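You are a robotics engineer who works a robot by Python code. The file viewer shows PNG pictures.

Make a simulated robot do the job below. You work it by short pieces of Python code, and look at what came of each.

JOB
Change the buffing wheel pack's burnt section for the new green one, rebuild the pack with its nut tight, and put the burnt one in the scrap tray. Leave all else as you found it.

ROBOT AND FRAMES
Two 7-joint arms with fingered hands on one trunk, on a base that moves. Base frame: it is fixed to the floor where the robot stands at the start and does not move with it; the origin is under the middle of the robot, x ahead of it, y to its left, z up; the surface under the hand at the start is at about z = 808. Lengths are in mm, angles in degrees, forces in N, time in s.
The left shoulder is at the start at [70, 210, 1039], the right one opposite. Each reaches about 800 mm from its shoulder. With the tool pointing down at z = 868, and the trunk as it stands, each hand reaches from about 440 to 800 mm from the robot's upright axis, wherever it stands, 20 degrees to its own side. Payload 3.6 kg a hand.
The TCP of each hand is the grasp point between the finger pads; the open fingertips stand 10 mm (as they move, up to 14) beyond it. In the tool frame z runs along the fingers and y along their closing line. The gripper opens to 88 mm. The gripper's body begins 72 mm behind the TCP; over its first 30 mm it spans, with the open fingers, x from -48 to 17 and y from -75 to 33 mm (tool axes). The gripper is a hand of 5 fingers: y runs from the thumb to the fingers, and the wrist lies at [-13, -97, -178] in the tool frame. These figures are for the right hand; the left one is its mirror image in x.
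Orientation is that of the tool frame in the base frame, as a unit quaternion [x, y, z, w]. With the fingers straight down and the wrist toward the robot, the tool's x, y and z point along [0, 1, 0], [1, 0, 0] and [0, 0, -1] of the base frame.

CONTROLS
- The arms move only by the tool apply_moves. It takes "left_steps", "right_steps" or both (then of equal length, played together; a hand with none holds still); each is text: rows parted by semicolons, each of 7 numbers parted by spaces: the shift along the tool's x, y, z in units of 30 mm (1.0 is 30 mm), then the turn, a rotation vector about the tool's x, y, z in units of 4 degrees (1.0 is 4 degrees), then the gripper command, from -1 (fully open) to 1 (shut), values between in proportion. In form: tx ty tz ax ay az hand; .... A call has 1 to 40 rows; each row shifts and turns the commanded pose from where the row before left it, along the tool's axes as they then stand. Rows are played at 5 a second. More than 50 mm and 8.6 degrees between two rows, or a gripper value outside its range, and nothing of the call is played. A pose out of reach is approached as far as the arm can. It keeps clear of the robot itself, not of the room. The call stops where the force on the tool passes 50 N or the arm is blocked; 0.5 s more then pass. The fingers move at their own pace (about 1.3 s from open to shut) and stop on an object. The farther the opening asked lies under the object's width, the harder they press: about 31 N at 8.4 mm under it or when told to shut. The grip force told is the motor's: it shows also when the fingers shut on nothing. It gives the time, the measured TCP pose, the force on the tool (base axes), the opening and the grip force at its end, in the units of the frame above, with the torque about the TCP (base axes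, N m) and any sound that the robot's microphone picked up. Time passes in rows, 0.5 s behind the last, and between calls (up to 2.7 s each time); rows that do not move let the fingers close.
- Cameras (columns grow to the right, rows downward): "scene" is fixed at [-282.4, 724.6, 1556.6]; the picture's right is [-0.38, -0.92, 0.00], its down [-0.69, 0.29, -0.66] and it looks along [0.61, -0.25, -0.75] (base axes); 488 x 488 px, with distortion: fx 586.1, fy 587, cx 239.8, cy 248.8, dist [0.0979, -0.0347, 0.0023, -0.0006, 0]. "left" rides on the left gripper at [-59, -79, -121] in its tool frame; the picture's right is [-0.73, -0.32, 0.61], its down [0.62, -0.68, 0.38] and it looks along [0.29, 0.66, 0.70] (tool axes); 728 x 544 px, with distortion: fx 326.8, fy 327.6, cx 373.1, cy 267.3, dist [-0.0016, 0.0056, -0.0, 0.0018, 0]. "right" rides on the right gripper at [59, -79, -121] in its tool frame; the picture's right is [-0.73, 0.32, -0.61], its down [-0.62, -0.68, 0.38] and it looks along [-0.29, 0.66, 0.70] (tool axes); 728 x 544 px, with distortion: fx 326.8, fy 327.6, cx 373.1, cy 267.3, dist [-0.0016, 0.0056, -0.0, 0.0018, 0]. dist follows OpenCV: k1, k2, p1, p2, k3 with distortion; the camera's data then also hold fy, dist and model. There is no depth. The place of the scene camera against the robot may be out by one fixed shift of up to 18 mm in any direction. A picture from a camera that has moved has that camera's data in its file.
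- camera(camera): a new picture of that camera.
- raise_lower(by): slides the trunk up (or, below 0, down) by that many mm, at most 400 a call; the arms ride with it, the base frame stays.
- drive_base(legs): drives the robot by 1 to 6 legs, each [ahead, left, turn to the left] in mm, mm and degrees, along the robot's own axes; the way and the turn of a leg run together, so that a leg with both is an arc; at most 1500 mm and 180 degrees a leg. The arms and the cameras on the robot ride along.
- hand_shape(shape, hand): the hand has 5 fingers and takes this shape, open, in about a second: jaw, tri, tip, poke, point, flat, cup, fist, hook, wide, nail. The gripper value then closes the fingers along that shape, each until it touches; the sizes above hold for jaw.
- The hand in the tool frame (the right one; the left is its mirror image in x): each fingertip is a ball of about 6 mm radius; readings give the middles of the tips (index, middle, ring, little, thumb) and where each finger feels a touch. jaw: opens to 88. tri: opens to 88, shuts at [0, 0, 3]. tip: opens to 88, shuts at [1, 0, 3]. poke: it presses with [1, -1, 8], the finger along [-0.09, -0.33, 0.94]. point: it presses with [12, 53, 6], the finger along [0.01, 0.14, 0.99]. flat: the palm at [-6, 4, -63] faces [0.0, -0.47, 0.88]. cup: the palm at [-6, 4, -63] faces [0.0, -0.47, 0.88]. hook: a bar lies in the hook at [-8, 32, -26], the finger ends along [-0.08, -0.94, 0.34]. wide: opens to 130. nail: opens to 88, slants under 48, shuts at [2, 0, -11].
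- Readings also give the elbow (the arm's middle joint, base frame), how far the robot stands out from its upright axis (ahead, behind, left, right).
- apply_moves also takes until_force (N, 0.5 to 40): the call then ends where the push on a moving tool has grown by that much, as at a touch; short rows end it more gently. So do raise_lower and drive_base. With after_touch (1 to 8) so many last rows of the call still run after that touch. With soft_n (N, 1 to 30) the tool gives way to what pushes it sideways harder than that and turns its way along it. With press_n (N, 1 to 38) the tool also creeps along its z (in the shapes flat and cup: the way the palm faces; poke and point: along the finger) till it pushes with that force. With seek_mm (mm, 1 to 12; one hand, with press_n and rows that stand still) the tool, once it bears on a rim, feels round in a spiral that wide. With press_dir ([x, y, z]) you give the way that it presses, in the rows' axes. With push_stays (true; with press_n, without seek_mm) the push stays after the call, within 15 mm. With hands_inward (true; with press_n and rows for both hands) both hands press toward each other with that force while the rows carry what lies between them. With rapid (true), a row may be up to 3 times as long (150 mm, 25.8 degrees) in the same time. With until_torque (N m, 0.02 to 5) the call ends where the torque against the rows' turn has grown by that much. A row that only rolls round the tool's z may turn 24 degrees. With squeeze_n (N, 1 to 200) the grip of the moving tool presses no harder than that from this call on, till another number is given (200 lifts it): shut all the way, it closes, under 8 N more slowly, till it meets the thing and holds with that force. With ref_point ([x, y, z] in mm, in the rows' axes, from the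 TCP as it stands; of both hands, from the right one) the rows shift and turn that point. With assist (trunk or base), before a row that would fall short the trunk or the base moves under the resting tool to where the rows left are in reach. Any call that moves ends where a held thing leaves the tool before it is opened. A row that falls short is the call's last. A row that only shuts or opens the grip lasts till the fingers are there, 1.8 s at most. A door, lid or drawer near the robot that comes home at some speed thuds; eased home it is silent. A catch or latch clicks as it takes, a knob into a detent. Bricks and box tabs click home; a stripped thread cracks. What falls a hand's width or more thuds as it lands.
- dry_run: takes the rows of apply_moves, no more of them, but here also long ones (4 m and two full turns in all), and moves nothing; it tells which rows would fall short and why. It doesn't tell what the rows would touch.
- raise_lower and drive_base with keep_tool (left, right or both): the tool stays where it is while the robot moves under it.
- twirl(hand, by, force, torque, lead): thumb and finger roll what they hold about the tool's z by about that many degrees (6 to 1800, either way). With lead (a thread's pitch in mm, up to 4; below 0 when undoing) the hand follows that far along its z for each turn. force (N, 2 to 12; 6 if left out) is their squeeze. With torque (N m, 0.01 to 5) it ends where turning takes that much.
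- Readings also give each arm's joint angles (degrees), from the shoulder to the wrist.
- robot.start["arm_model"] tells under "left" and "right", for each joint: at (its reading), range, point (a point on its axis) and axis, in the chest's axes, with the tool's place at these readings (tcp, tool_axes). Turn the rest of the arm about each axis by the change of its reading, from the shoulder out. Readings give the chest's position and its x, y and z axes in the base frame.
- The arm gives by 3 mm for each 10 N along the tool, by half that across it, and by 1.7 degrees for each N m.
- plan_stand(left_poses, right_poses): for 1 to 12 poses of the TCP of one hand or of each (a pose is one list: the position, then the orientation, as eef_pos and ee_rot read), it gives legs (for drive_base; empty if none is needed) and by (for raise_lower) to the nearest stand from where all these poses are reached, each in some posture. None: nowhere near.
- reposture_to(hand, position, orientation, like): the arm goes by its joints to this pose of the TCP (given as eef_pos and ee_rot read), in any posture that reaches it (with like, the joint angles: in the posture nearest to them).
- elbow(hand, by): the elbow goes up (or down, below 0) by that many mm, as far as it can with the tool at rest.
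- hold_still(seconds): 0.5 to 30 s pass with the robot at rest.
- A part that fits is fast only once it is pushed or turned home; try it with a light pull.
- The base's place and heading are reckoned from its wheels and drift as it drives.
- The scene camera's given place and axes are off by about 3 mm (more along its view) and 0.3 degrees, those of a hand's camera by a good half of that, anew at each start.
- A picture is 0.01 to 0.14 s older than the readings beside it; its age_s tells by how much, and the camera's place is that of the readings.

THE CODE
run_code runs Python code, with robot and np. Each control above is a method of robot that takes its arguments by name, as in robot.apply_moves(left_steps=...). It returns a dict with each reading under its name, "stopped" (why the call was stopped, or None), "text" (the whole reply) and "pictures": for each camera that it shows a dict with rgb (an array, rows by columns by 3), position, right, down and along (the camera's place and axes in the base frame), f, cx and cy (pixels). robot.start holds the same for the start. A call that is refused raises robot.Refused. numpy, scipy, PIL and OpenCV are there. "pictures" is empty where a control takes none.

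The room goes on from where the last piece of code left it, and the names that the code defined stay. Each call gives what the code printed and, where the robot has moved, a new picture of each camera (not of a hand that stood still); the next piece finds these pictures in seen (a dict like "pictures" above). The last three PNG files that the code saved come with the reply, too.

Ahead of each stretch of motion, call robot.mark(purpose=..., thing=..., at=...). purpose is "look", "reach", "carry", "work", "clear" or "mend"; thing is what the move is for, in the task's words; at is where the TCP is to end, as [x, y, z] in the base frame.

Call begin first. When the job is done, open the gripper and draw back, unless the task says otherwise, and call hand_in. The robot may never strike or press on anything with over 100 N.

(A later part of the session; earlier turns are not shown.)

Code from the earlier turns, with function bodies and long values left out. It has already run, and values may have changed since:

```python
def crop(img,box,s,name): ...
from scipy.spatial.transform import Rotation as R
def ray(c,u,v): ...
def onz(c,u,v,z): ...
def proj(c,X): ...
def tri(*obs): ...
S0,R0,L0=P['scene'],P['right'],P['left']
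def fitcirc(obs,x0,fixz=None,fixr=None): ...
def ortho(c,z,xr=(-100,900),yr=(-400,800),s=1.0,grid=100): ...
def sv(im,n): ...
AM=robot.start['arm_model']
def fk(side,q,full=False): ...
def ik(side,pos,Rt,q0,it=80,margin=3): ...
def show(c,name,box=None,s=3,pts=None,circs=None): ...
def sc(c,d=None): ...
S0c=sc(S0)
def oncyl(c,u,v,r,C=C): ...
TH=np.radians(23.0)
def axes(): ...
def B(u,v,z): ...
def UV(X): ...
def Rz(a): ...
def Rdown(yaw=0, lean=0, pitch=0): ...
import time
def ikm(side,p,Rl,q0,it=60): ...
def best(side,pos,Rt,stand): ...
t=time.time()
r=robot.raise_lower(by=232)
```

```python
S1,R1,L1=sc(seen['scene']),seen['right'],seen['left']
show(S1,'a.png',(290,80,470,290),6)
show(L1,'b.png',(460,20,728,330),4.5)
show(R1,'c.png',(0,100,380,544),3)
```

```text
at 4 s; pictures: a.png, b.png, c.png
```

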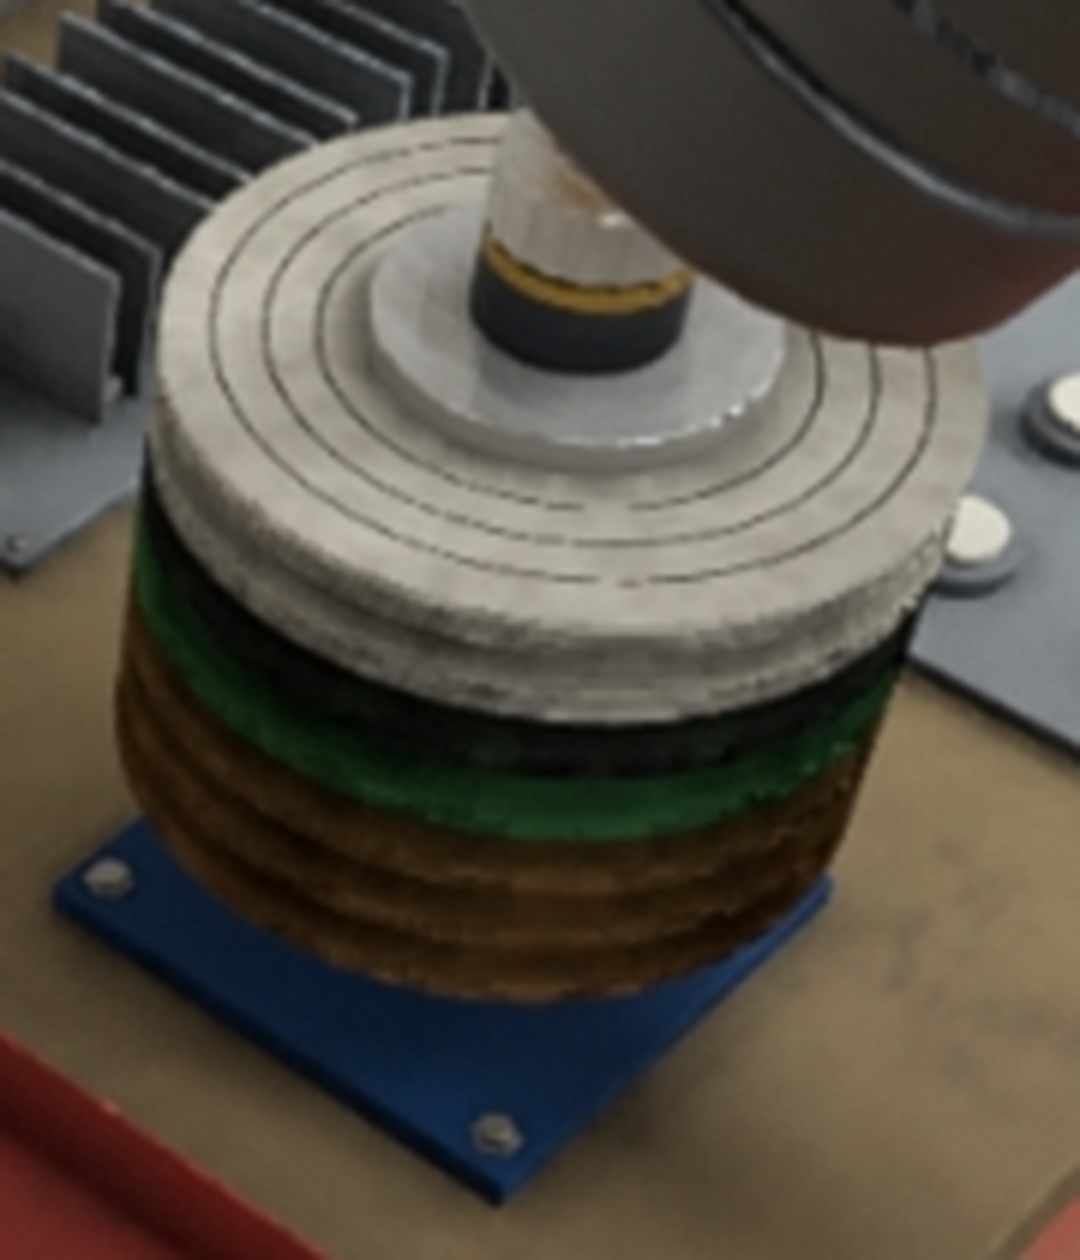

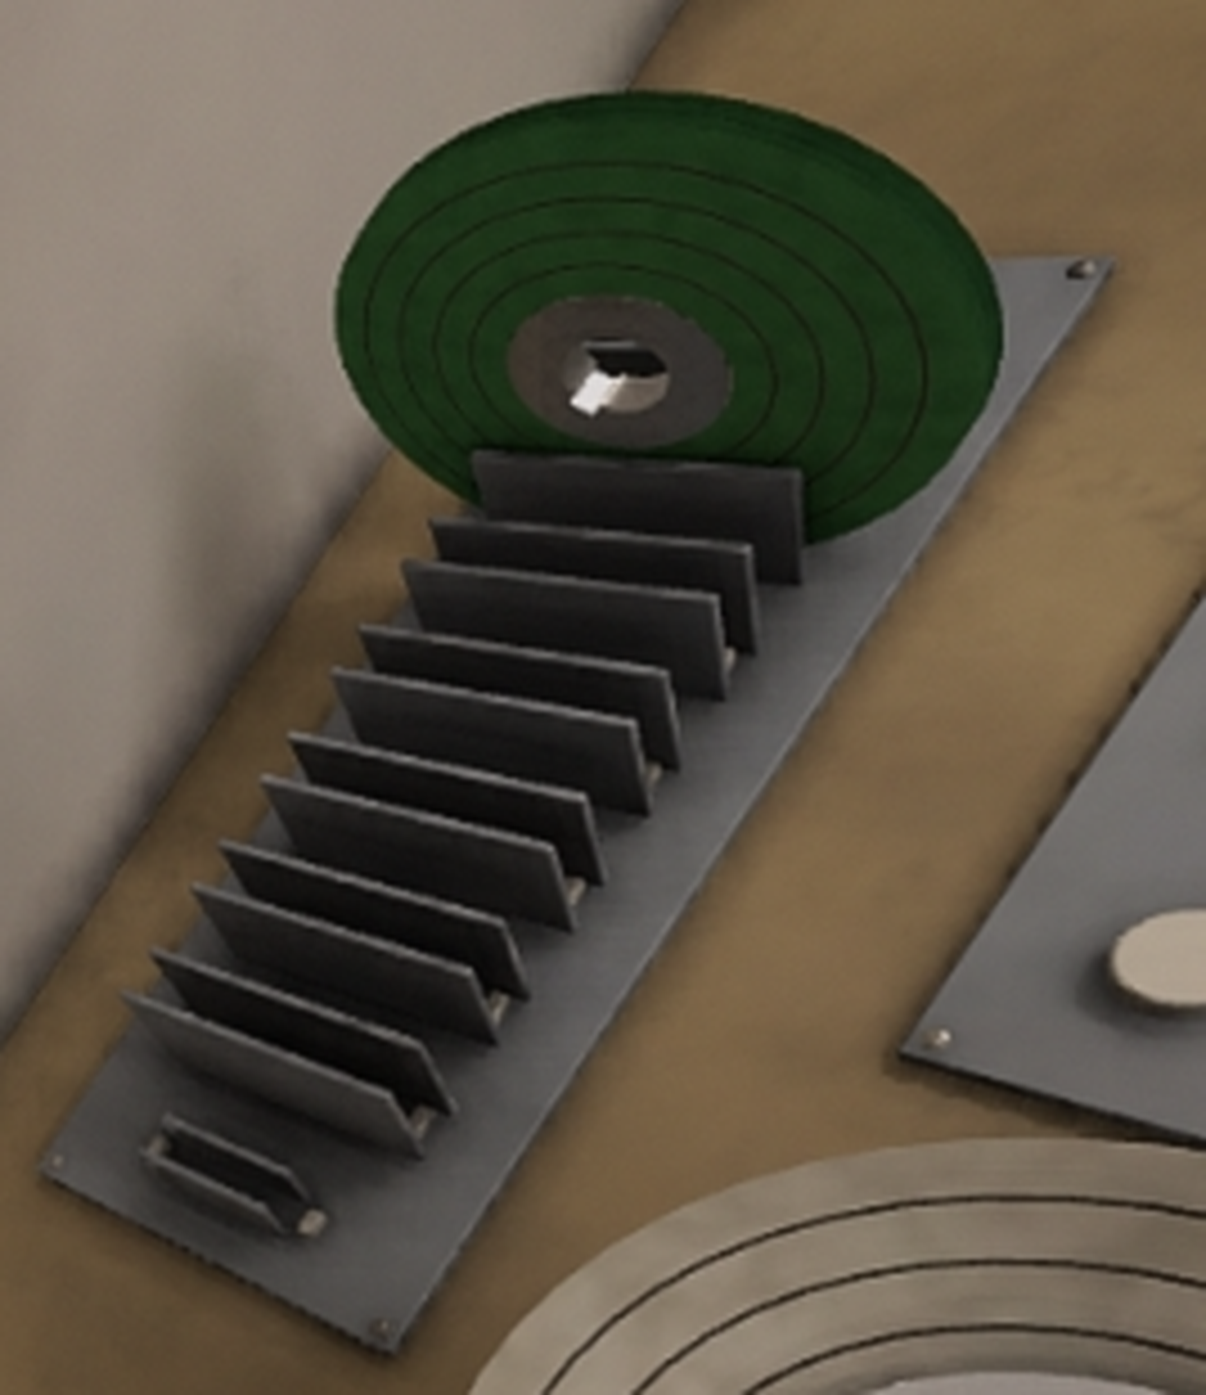

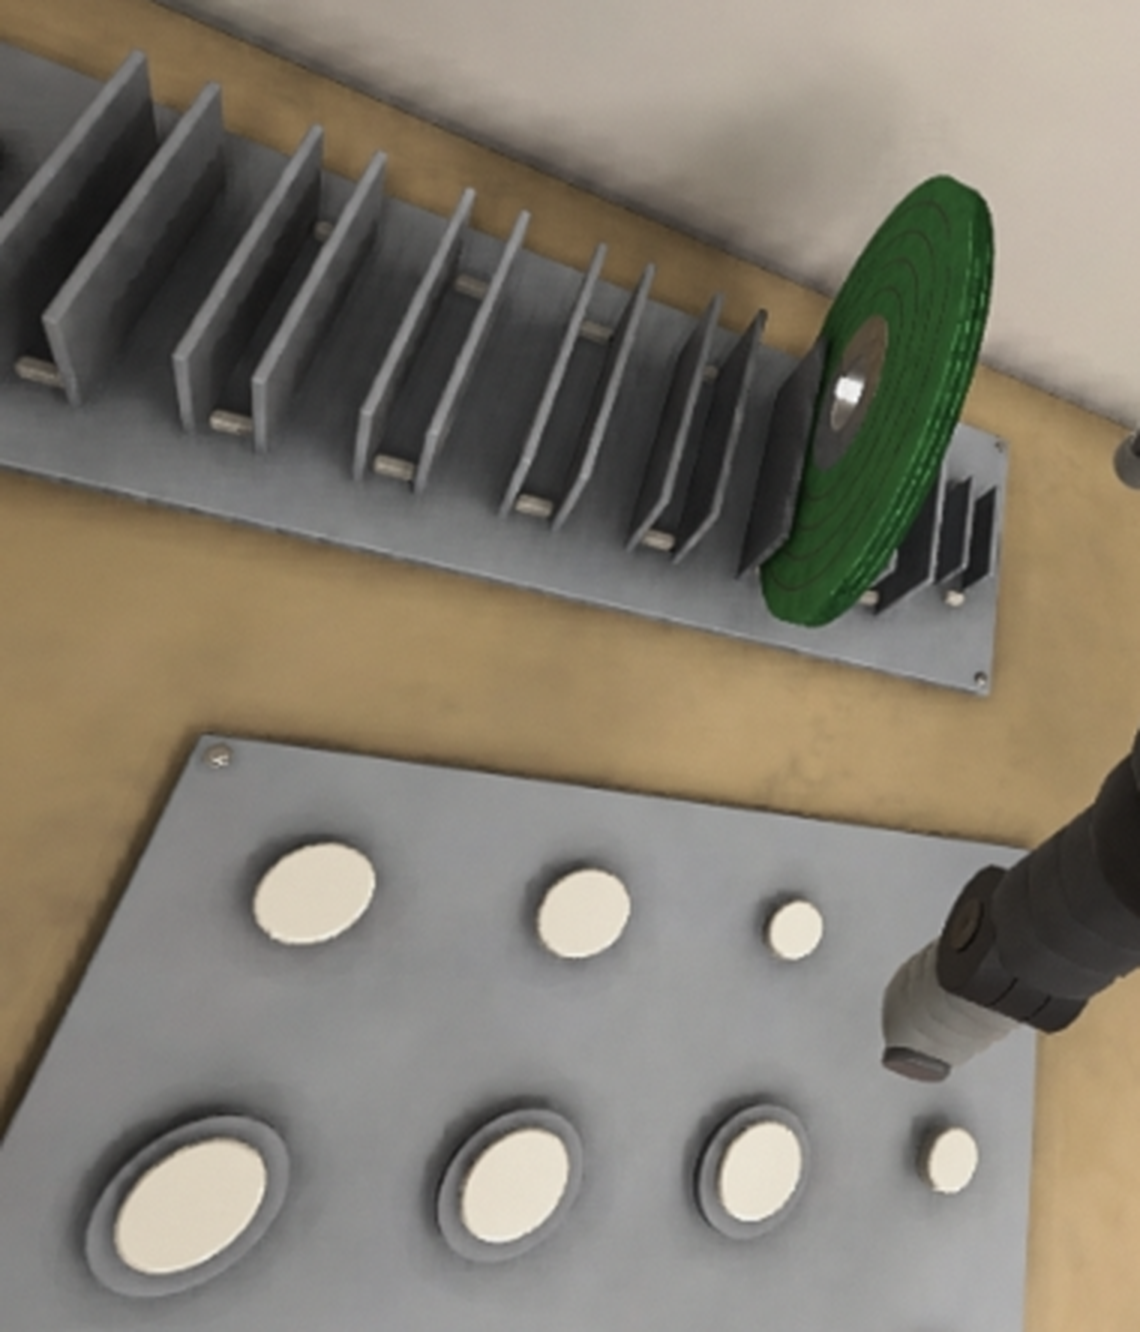

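```python
pa=lambda x,y:(290+x/6-.5,80+y/6-.5)
pb=lambda x,y:(460+x/4.5-.5,20+y/4.5-.5)
pc=lambda x,y:(x/3-.5,100+y/3-.5)
def T3(n,*o):
    X,e=tri(*o); print(n,UV(X),e); return X
T3('peg1',(R0,119,350),(R1,*pc(314,892)))
T3('peg2',(R0,275,372),(R1,*pc(584,912)))
T3('pegS1',(R1,*pc(796,928)),(S0c,230+910/4-.5,450/4-.5))
T3('pegS2',(R0,461.5,513.5),(R1,*pc(952,1159)))
T3('pegC3',(R0,381,521),(R1,*pc(760,1170)))
T3('pegC2',(S1,230+972/4-.5,590/4-.5),(R1,*pc(515,1184)))
T3('plate bolt',(R0,56,260),(R1,*pc(219,755)),(L1,*pb(937,1037)))
T3('rack bolt R',(R1,*pc(981,677)),(L1,*pb(1085,268)))
T3('rack bolt L',(S1,*pa(15,544)),(L1,*pb(382,1327)))
T3('plate3a top front',(R0,680/4.5-.5,228/4.5-.5),(R1,*pc(366,410)),(L1,*pb(553,843)))
T3('plate3b top front',(R0,857/4.5-.5,325/4.5-.5),(R1,*pc(432,434)),(L1,*pb(586,795)))
T3('plate4a top back',(R0,1213/4.5-.5,75/4.5-.5),(R1,*pc(602,246)),(L1,*pb(332,671)))
T3('plate1a top back',(L0,423,161),(L1,*pb(123,995)))
T3('plate6a top front',(R0,300+345/5-.5,872/5-.5),(L1,*pb(800,470)))
T3('plate6a top back',(R0,300+353/5-.5,455/5-.5),(L1,*pb(475,452)))
T3('green ctr',(R0,300+527/5-.5,478/5-.5),(L1,*pb(617,374)),(R1,*pc(849,394)))
T3('cap top',(L1,701,374),(S0c,300+578/6-.5,60+160/6-.5))
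T3('tray c1',(L1,521,442),(L0,457,439.5),(S1,255,230))
show(L1,'a.png',(540,260,728,544),4.5)
show(S1,'b.png',(120,210,400,460),4.5)
```

```text
peg1 [436.  -87.8 798.9] [0.0, 0.0]
peg2 [ 434.9 -171.5  809.9] [0.7, 0.7]
pegS1 [ 433.3 -252.9  816.7] [2.4, 2.4]
pegS2 [ 351.2 -336.3  813.9] [1.0, 1.0]
pegC3 [ 352.3 -252.3  819. ] [0.3, 0.3]
pegC2 [ 350.3 -171.   819.1] [1.5, 1.5]
plate bolt [471.9 -48.7 809.9] [0.6, 2.0, 2.6]
rack bolt R [ 557.3 -326.   819.6] [3.4, 3.4]
rack bolt L [558.8 112.1 810.8] [0.8, 0.8]
plate3a top front [578.4 -51.6 870.1] [0.9, 2.6, 1.8]
plate3b top front [577.4 -71.1 870.7] [0.3, 1.7, 1.4]
plate4a top back [ 685.8 -100.   868.8] [0.6, 1.4, 1.0]
plate1a top back [688.2  48.5 862.7] [0.3, 0.3]
plate6a top front [ 574.6 -197.1  873.1] [0.5, 0.5]
plate6a top back [ 682.8 -198.   871. ] [0.8, 0.8]
green ctr [ 630.3 -201.8  911.4] [0.3, 1.6, 1.8]
cap top [ 373.   141.3 1090.7] [0.2, 0.2]
tray c1 [484.4 289.7 831.5] [1.6, 5.6, 4.3]
at 4 s; pictures: a.png, b.png
```

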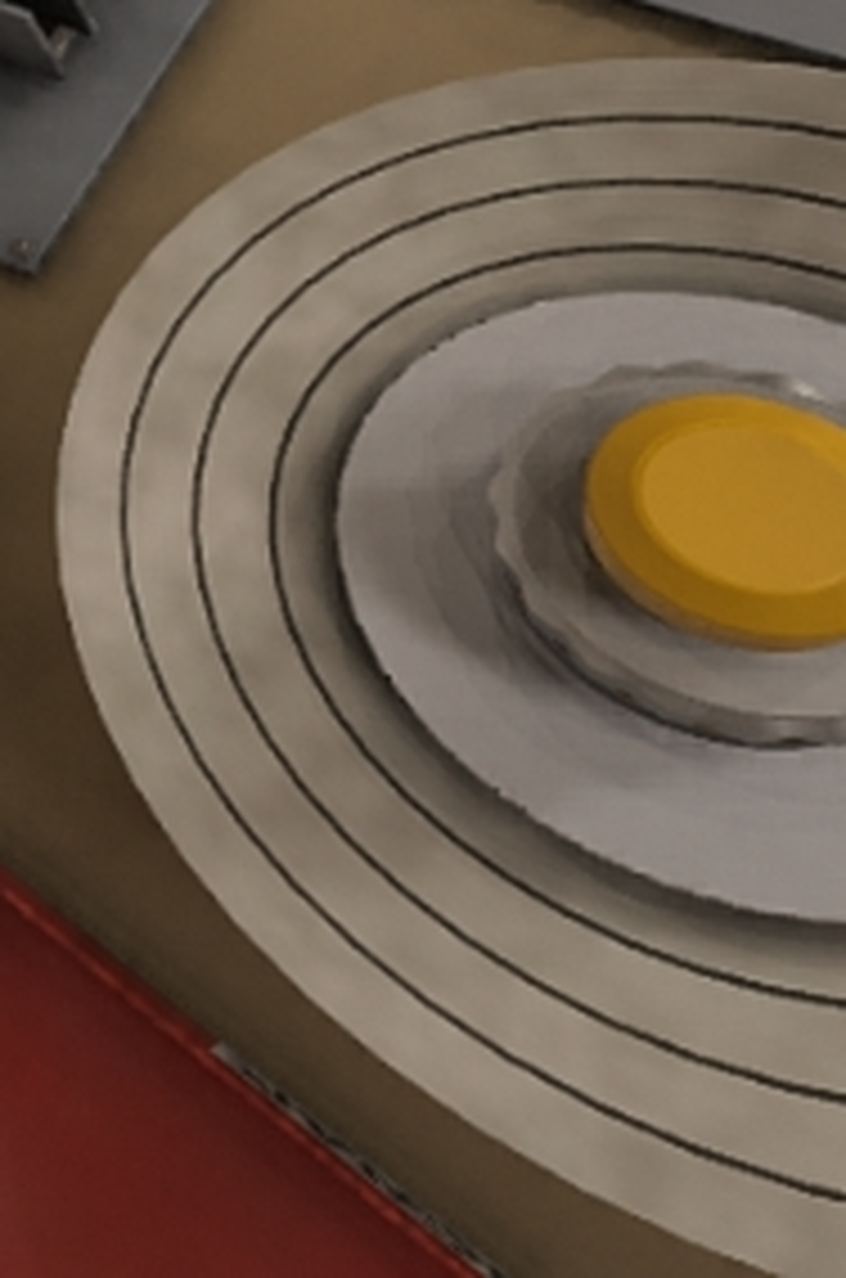

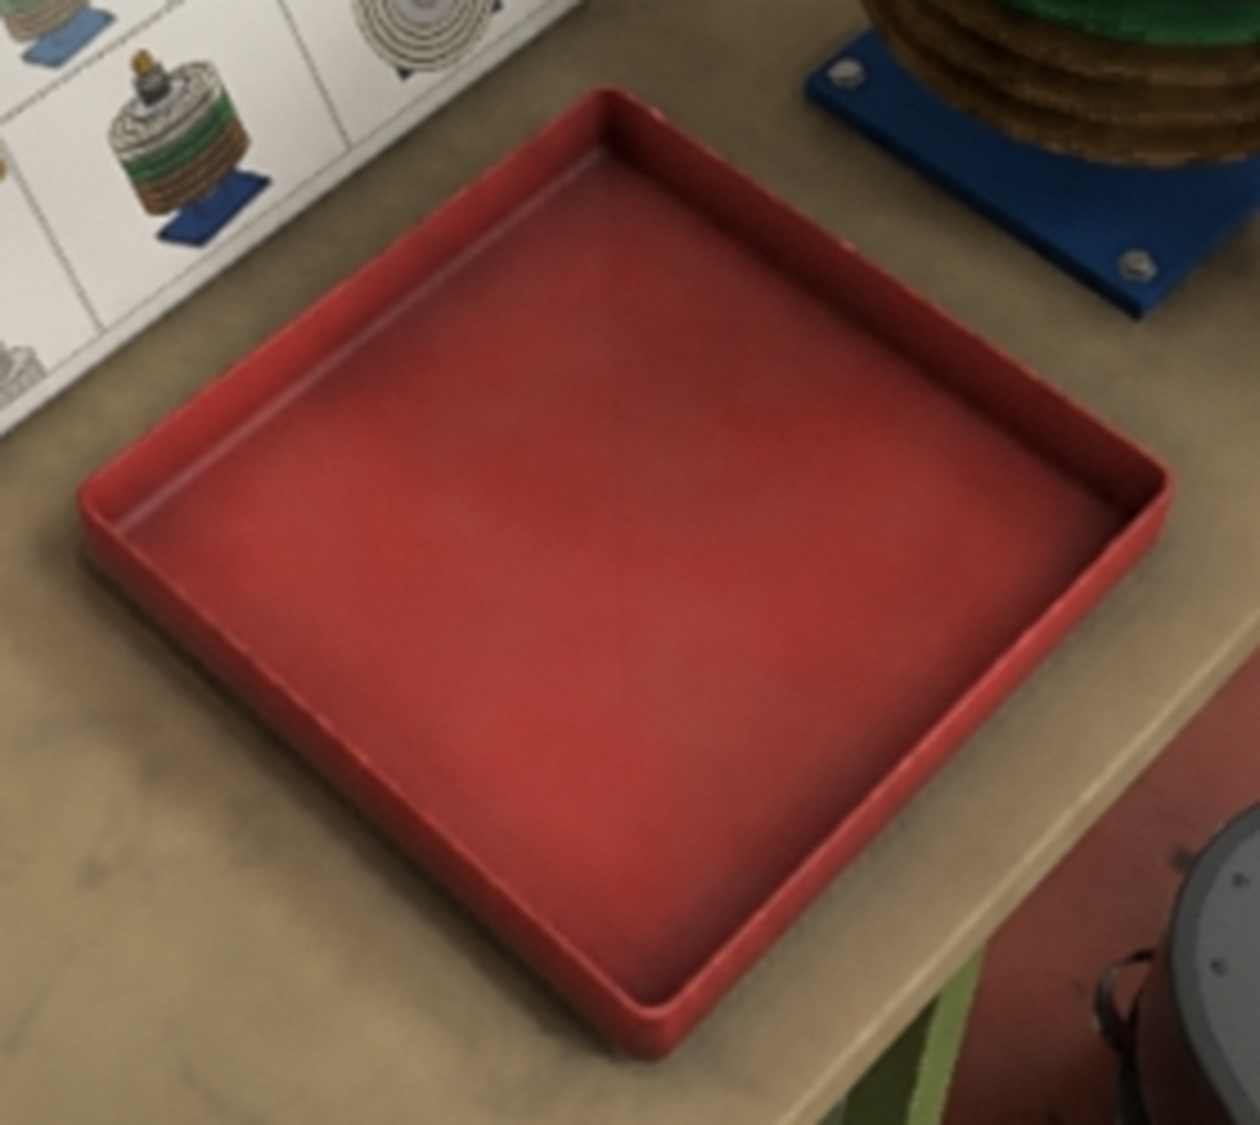

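```python
robot.mark(purpose="reach",thing="yellow cap on the buffing wheel pack",at=[310,280,1130])
r=robot.drive_base(legs=[[-106,104,22.8]]); print(r['text'])
print(UV(r['right_eef_pos']),UV(r['chest position']))
```

```text
time_s: 8.9
left_eef_pos: [142.4, 519.7, 1254.6]
left_ee_rot: [0.602, 0.799, -0.001, 0.0]
left_wrist_force: [0.2, -0.1, 0.0]
left_torque: [0.03, -0.03, 0.0]
left_grip_width: 87.6
left_grip_force: 0.2
left_shape: jaw
left_fingertips: [[-5.2, 48.9, 1.7], [9.2, 49.3, 2.7], [23.0, 50.8, -0.4], [36.5, 47.5, -15.8], [0.6, -50.6, 0.8]]
left_joint angles: [55.0, 118.5, -29.0, 131.3, 106.0, -66.3, 26.3]
left_elbow: [-241.8, 521.6, 1366.8]
right_eef_pos: [369.5, 199.1, 1131.3]
right_ee_rot: [0.602, 0.799, 0.0, 0.0]
right_wrist_force: [0.1, 0.1, -0.4]
right_torque: [0.0, -0.01, 0.01]
right_grip_width: 87.7
right_grip_force: 0.1
right_shape: jaw
right_fingertips: [[4.3, 48.8, 2.3], [-8.9, 49.8, 3.1], [-23.7, 49.8, 0.4], [-35.9, 47.6, -16.3], [0.0, -50.6, 0.9]]
right_joint angles: [118.0, 17.9, -110.7, 115.0, -108.4, 72.9, -78.6]
right_elbow: [320.7, -116.8, 1405.0]
trunk travel left (down, up): [-807.0, 133.0]
robot x, y, heading: [-79.5, 55.7, 15.9]
stands out: [538.0, 267.0, 563.0, 340.0]
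chest position: [-82.8, 60.3, 1272.1]
chest axes: [[0.9616, 0.2744, -0.0017], [-0.2744, 0.9616, -0.0014], [0.0013, 0.0018, 1.0]]
stops so far: 1
stopped in leg 1: the robot was blocked (the scanner: something stands in an arm's way); the commanded pose is now the measured one
[ 417.9   38.9 1131.3] [ -52.7   87.9 1272.1]
at 9 s; pictures: scene, right, left
```

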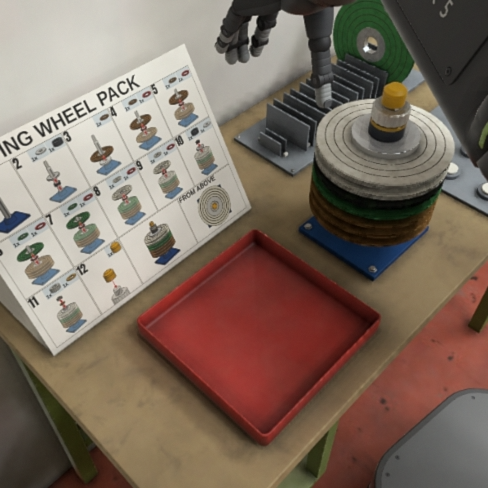

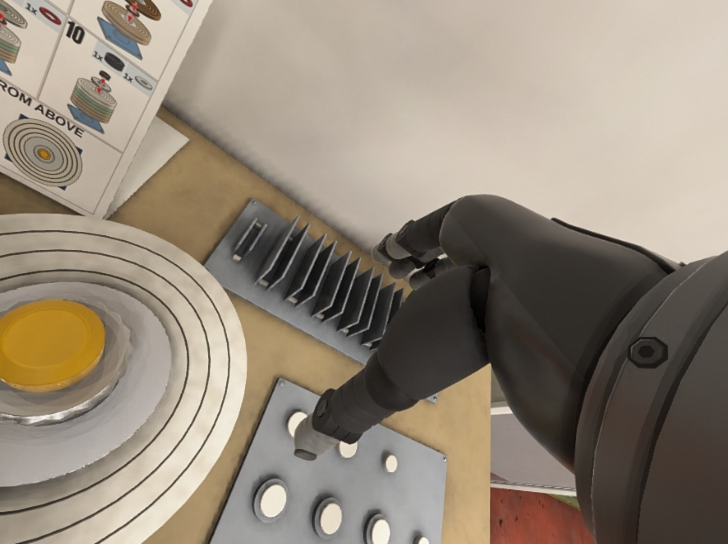

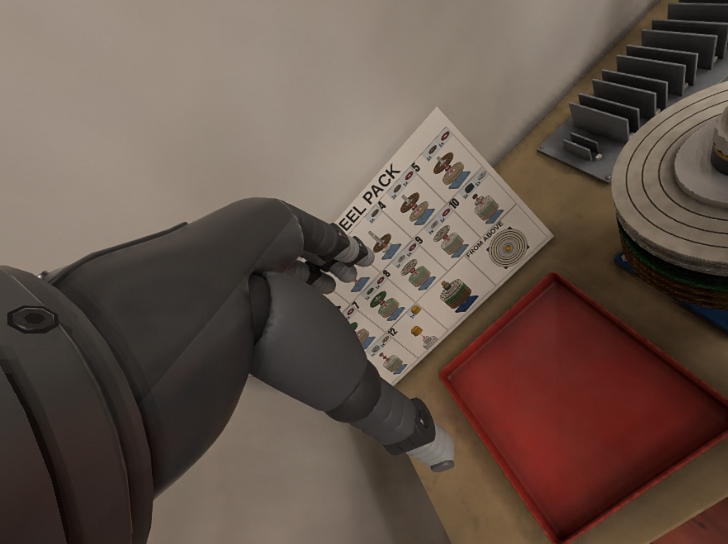

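```python
S2,R2,L2=sc(seen['scene']),seen['right'],seen['left']
last=r
def evalst(u0,v0,hd,lst):
    for n,s,p,Rt,dzs in lst:
        print('  ',n,[(dz,round(best(s,p,Rt,(u0,v0,dz,hd))[0]),best(s,p,Rt,(u0,v0,dz,hd))[2]) for dz in dzs])
lst=[('RV pack','right',B(371,51,980),Rdown(0,25),(100,230)),('LV pack','left',B(371,231,980),Rdown(0,-25),(100,230)),('RV up','right',B(371,51,1110),Rdown(0,25),(100,230,360)),('LV up','left',B(371,231,1110),Rdown(0,-25),(100,230,360)),
('RV rack','right',B(631,-80,880),Rdown(0,25),(0,100)),('LV rack','left',B(631,100,880),Rdown(0,-25),(0,100)),('RV tray','right',B(360,334,820),Rdown(0,15),(50,200)),('LV tray','left',B(360,514,820),Rdown(0,-15),(50,200)),('peg','right',B(351,-335,830),Rdown(0),(100,230))]
for stn in [(-53,88,-7),(-80,125,0)]:
    print(stn); evalst(*stn,lst)
```

```text
(-53, 88, -7)
   RV pack [(100, 13, 4), (230, 11, 5)]
   LV pack [(100, -1, 0), (230, 6, 4)]
   RV up [(100, 19, 4), (230, 13, 4), (360, 11, 5)]
   LV up [(100, 6, 4), (230, -1, 0), (360, 6, 4)]
   RV rack [(0, 27, 7), (100, 23, 7)]
   LV rack [(0, 38, 6), (100, 43, 6)]
   RV tray [(50, 0, 2), (200, -1, 0)]
   LV tray [(50, 30, 4), (200, 47, 4)]
   peg [(100, 28, 4), (230, 44, 4)]
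(-80, 125, 0)
   RV pack [(100, 11, 4), (230, 13, 5)]
   LV pack [(100, 10, 4), (230, 16, 4)]
   RV up [(100, 17, 4), (230, 11, 4), (360, 13, 5)]
   LV up [(100, 16, 4), (230, 10, 4), (360, 16, 4)]
   RV rack [(0, 19, 7), (100, 14, 7)]
   LV rack [(0, 32, 2), (100, 30, 2)]
   RV tray [(50, 10, 2), (200, 9, 2)]
   LV tray [(50, 31, 4), (200, 47, 4)]
   peg [(100, 35, 4), (230, 28, 5)]
at 9 s; pictures: none, as the robot has not moved
```

```python
from scipy.spatial.transform import Slerp
CMD={}; GR={'left':-1.0,'right':-1.0}
def meas(s,r=None):
    r=r or last; return np.array(r[s+'_eef_pos'],float),R.from_quat(r[s+'_ee_rot']).as_matrix()
def sync(*ss):
    for s in ss or ('left','right'): CMD[s]=meas(s)
sync()
def gw(w,full=88.): return float(np.clip(1-2*w/full,-1,1))
def dense(p0,R0_,wps,rnd=25):
    # polyline with rounded corners; returns samples of (pos,rot,grip)
    Pp=[p0]+[np.array(w[0],float) for w in wps]; Rs=[R0_]+[w[1] for w in wps]
    n=len(wps); t=np.linspace(0,n,100*n+1)
    pos=np.stack([np.interp(t,np.arange(n+1),[p[i] for p in Pp]) for i in range(3)],1)
    for k in range(1,n):
        a=np.linalg.norm(Pp[k]-Pp[k-1]); b=np.linalg.norm(Pp[k+1]-Pp[k])
        if min(a,b)<1 or rnd<=0: continue
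        fa=min(.45,rnd/a); fb=min(.45,rnd/b); A_=Pp[k]+(Pp[k-1]-Pp[k])*fa; B_=Pp[k]+(Pp[k+1]-Pp[k])*fb
        m=(t>=k-fa)&(t<=k+fb); s=((t[m]-(k-fa))/(fa+fb))[:,None]
        pos[m]=(1-s)**2*A_+2*s*(1-s)*Pp[k]+s*s*B_
    return t,pos,Slerp(np.arange(n+1),R.from_matrix(np.array(Rs)))(t)
def plan(W,v=35,w=7,rnd=25,ease=2,hold=0):
    # W: side -> list of (pos,R[,grip[,speed]]), same number of waypoints per side
    D={s:dense(*CMD[s],W[s],rnd) for s in W}; t=next(iter(D.values()))[0]; c=np.zeros(len(t)-1)
    for s,(t,pos,rot) in D.items():
        vv=np.array([ (wp[3] if len(wp)>3 else v) for wp in W[s]],float)[np.minimum((t[:-1]+1e-6).astype(int),len(W[s])-1)]
        c=np.maximum(c,np.maximum(np.linalg.norm(np.diff(pos,axis=0),axis=1)/vv,np.degrees((rot[:-1].inv()*rot[1:]).magnitude())/w))
    cum=np.r_[0,np.cumsum(c+1e-9)]; L=cum[-1]; N=max(1,int(np.ceil(L+ease)))
    sp=np.array([min(1,(i+1)/(ease+1),(N-i)/(ease+1)) for i in range(N)]); ss=np.cumsum(sp)/sp.sum()*L
    tt=np.clip(np.interp(ss,cum,t),0,t[-1]); out={}
    for s,(t,pos,rot) in D.items():
        ps=np.stack([np.interp(tt,t,pos[:,i]) for i in range(3)],1); rs=Slerp(t,rot)(tt).as_matrix()
        gs=[];g=GR[s]
        for wp in W[s]:
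            g=wp[2] if len(wp)>2 and wp[2] is not None else g; gs.append(g)
        out[s]=[(ps[i],rs[i],gs[min(int(tt[i]-1e-6),len(gs)-1)]) for i in range(N)]
        out[s]+=[out[s][-1]]*hold
    return out
def rows(s,seq,start=None):
    p,M=start or CMD[s]; o=[]
    for q,N,g in seq:
        d=M.T@(q-p)/30; a=np.degrees(R.from_matrix(M.T@N).as_rotvec())/4
        o.append(' '.join('%.5f'%x for x in (*d,*a,g))); p,M=q,N
    return ';'.join(o)
def dry(pl):
    r=robot.dry_run(**{s+'_steps':rows(s,pl[s]) for s in pl}); print({s:len(pl[s]) for s in pl},r['text']); return r
def brief(r,ss=('left','right')):
    for s in ss:
        p,M=meas(s,r); e=UV(p-CMD[s][0]); ea=np.degrees(R.from_matrix(M@CMD[s][1].T).as_rotvec())
        print(s,'uvz',UV(p),'err',e,UV(ea),'F',UV(r[s+'_wrist_force']),'T',np.round(UV(r[s+'_torque']),2).tolist(),'w',r[s+'_grip_width'],'gf',r[s+'_grip_force'],'q',r[s+'_joint angles'],'elb',UV(r[s+'_elbow']))
    keys=('time_s','left_','right_','trunk travel','robot x','stands out','chest ')
    ex=[l for l in r['text'].split('\n') if not l.startswith(keys) or 'touch' in l or 'mean' in l]
    print('t',r['time_s'],'chest',UV(r['chest position']),'stopped',r['stopped'],ex)
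def run(pl,quiet=False,**kw):
    global last
    r=robot.apply_moves(**{s+'_steps':rows(s,pl[s]) for s in pl},**kw); last=r
    for s in pl: CMD[s]=pl[s][-1][:2]; GR[s]=pl[s][-1][2]
    if not quiet: brief(r,list(pl))
    if r['stopped']: sync(*pl)
    return r
pl=plan({'left':[(B(340,345,1045),Rdown(-60))]})
dry(pl)
for stn in [(-53,88,232,-7),(-80,125,232,0)]: print(best('left',B(340,345,1045),Rdown(-60),stn))
```

```text
{'left': 10} every row is in reach
left fingertips at the last pose, as now bent (base frame): [[213.0, 415.0, 1045.0], [223.0, 426.0, 1044.0], [231.0, 437.0, 1047.0], [237.0, 448.0, 1063.0], [138.0, 479.0, 1045.0]]
(np.float64(13.818775338281142), array([-40.4,  74.9,  37.2, 130.2,  94.2, -60.3, -26.3]), 4)
(np.float64(20.247427596472534), array([ 89.4,  77.1, -98.8, 123.8,  95.5, -46.5, -17.8]), 4)
at 9 s; pictures: scene
```

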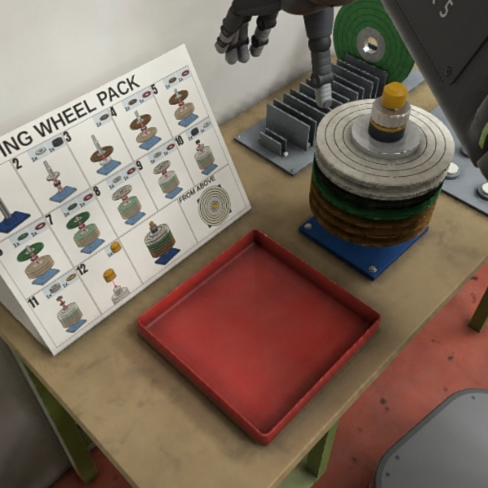

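```python
robot.mark(purpose="reach",thing="buffing wheel pack",at=B(340,345,1045).round().tolist())
r=run(pl)
if not r['stopped']:
    r=robot.drive_base(legs=[[-30,38,7.1]],keep_tool='both'); last=r; brief(r); print(r['robot x, y, heading'])
```

```text
left uvz [ 340.1  345.4 1045.9] err [0.1 0.4 0.9] [-0.2  0.2 -0. ] F [ 1.1  0.1 -0.3] T [0.01, -0.02, -0.02] w 87.6 gf 0.0 q [50.6, 100.1, -64.5, 130.9, 104.4, -41.9, -30.2] elb [  65.6  594.1 1300.3]
t 11.4 chest [ -52.2   87.8 1272.1] stopped None ["left joints allow a turn about the tool's z of: [50.0, -30.0]", 'stops so far: 1']
left uvz [ 339.7  346.2 1045.2] err [-0.3  1.2  0.2] [0.1 0.1 0.2] F [-0.9 -1.1  0.1] T [0.01, 0.04, -0.01] w 87.6 gf 0.1 q [54.1, 75.3, -59.3, 124.7, 89.8, -55.6, -15.8] elb [  78.7  627.4 1220.9]
right uvz [ 416.1   41.2 1131.9] err [-1.8  2.3  0.6] [ 0.2  0.4 -0.1] F [-0.7 -0.3 -0.5] T [0.0, -0.02, -0.04] w 87.7 gf 0.0 q [119.2, 33.4, -115.0, 119.5, -110.8, 72.6, -82.7] elb [ 231.6 -233.7 1392.7]
t 13.6 chest [ -79.2  127.3 1270.9] stopped None ['stops so far: 1']
[-123.3, 85.3, 23.0]
at 14 s; pictures: scene, left
```

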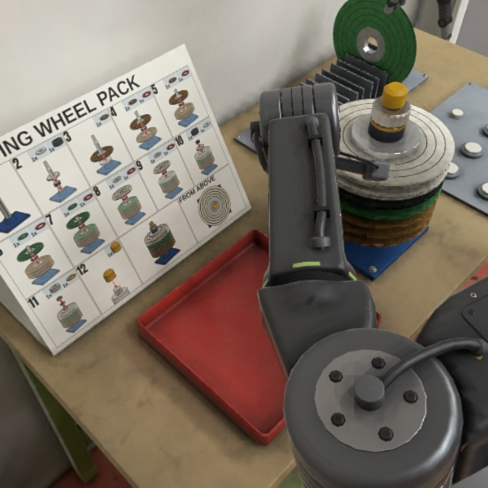

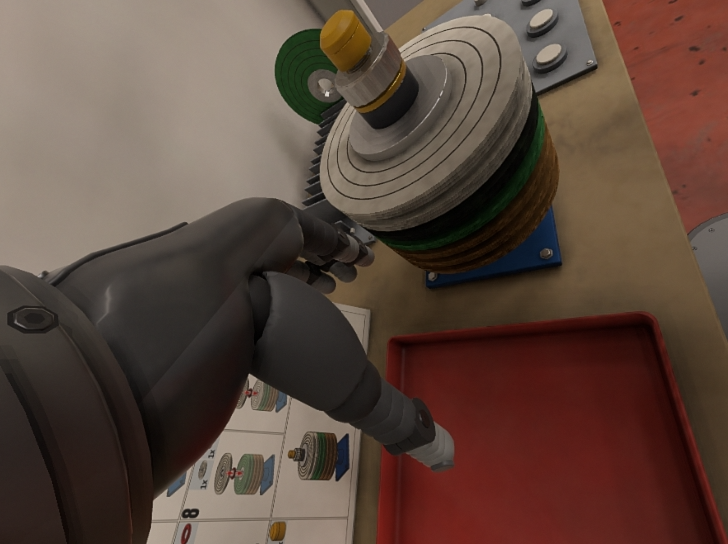

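```python
def cam(n):
    c=robot.camera(camera=n)['pictures'][n]; return sc(c) if n=='scene' else c
L3,R3,S3=cam('left'),cam('right'),cam('scene')
show(L3,'a.png',(290,0,590,300),4.5)
show(R3,'b.png',(0,190,290,544),4)
sv(ortho(R3,1004,(160,410),(150,400),4,50),'c.png')
```

```text
at 14 s; pictures: a.png, b.png, c.png
```

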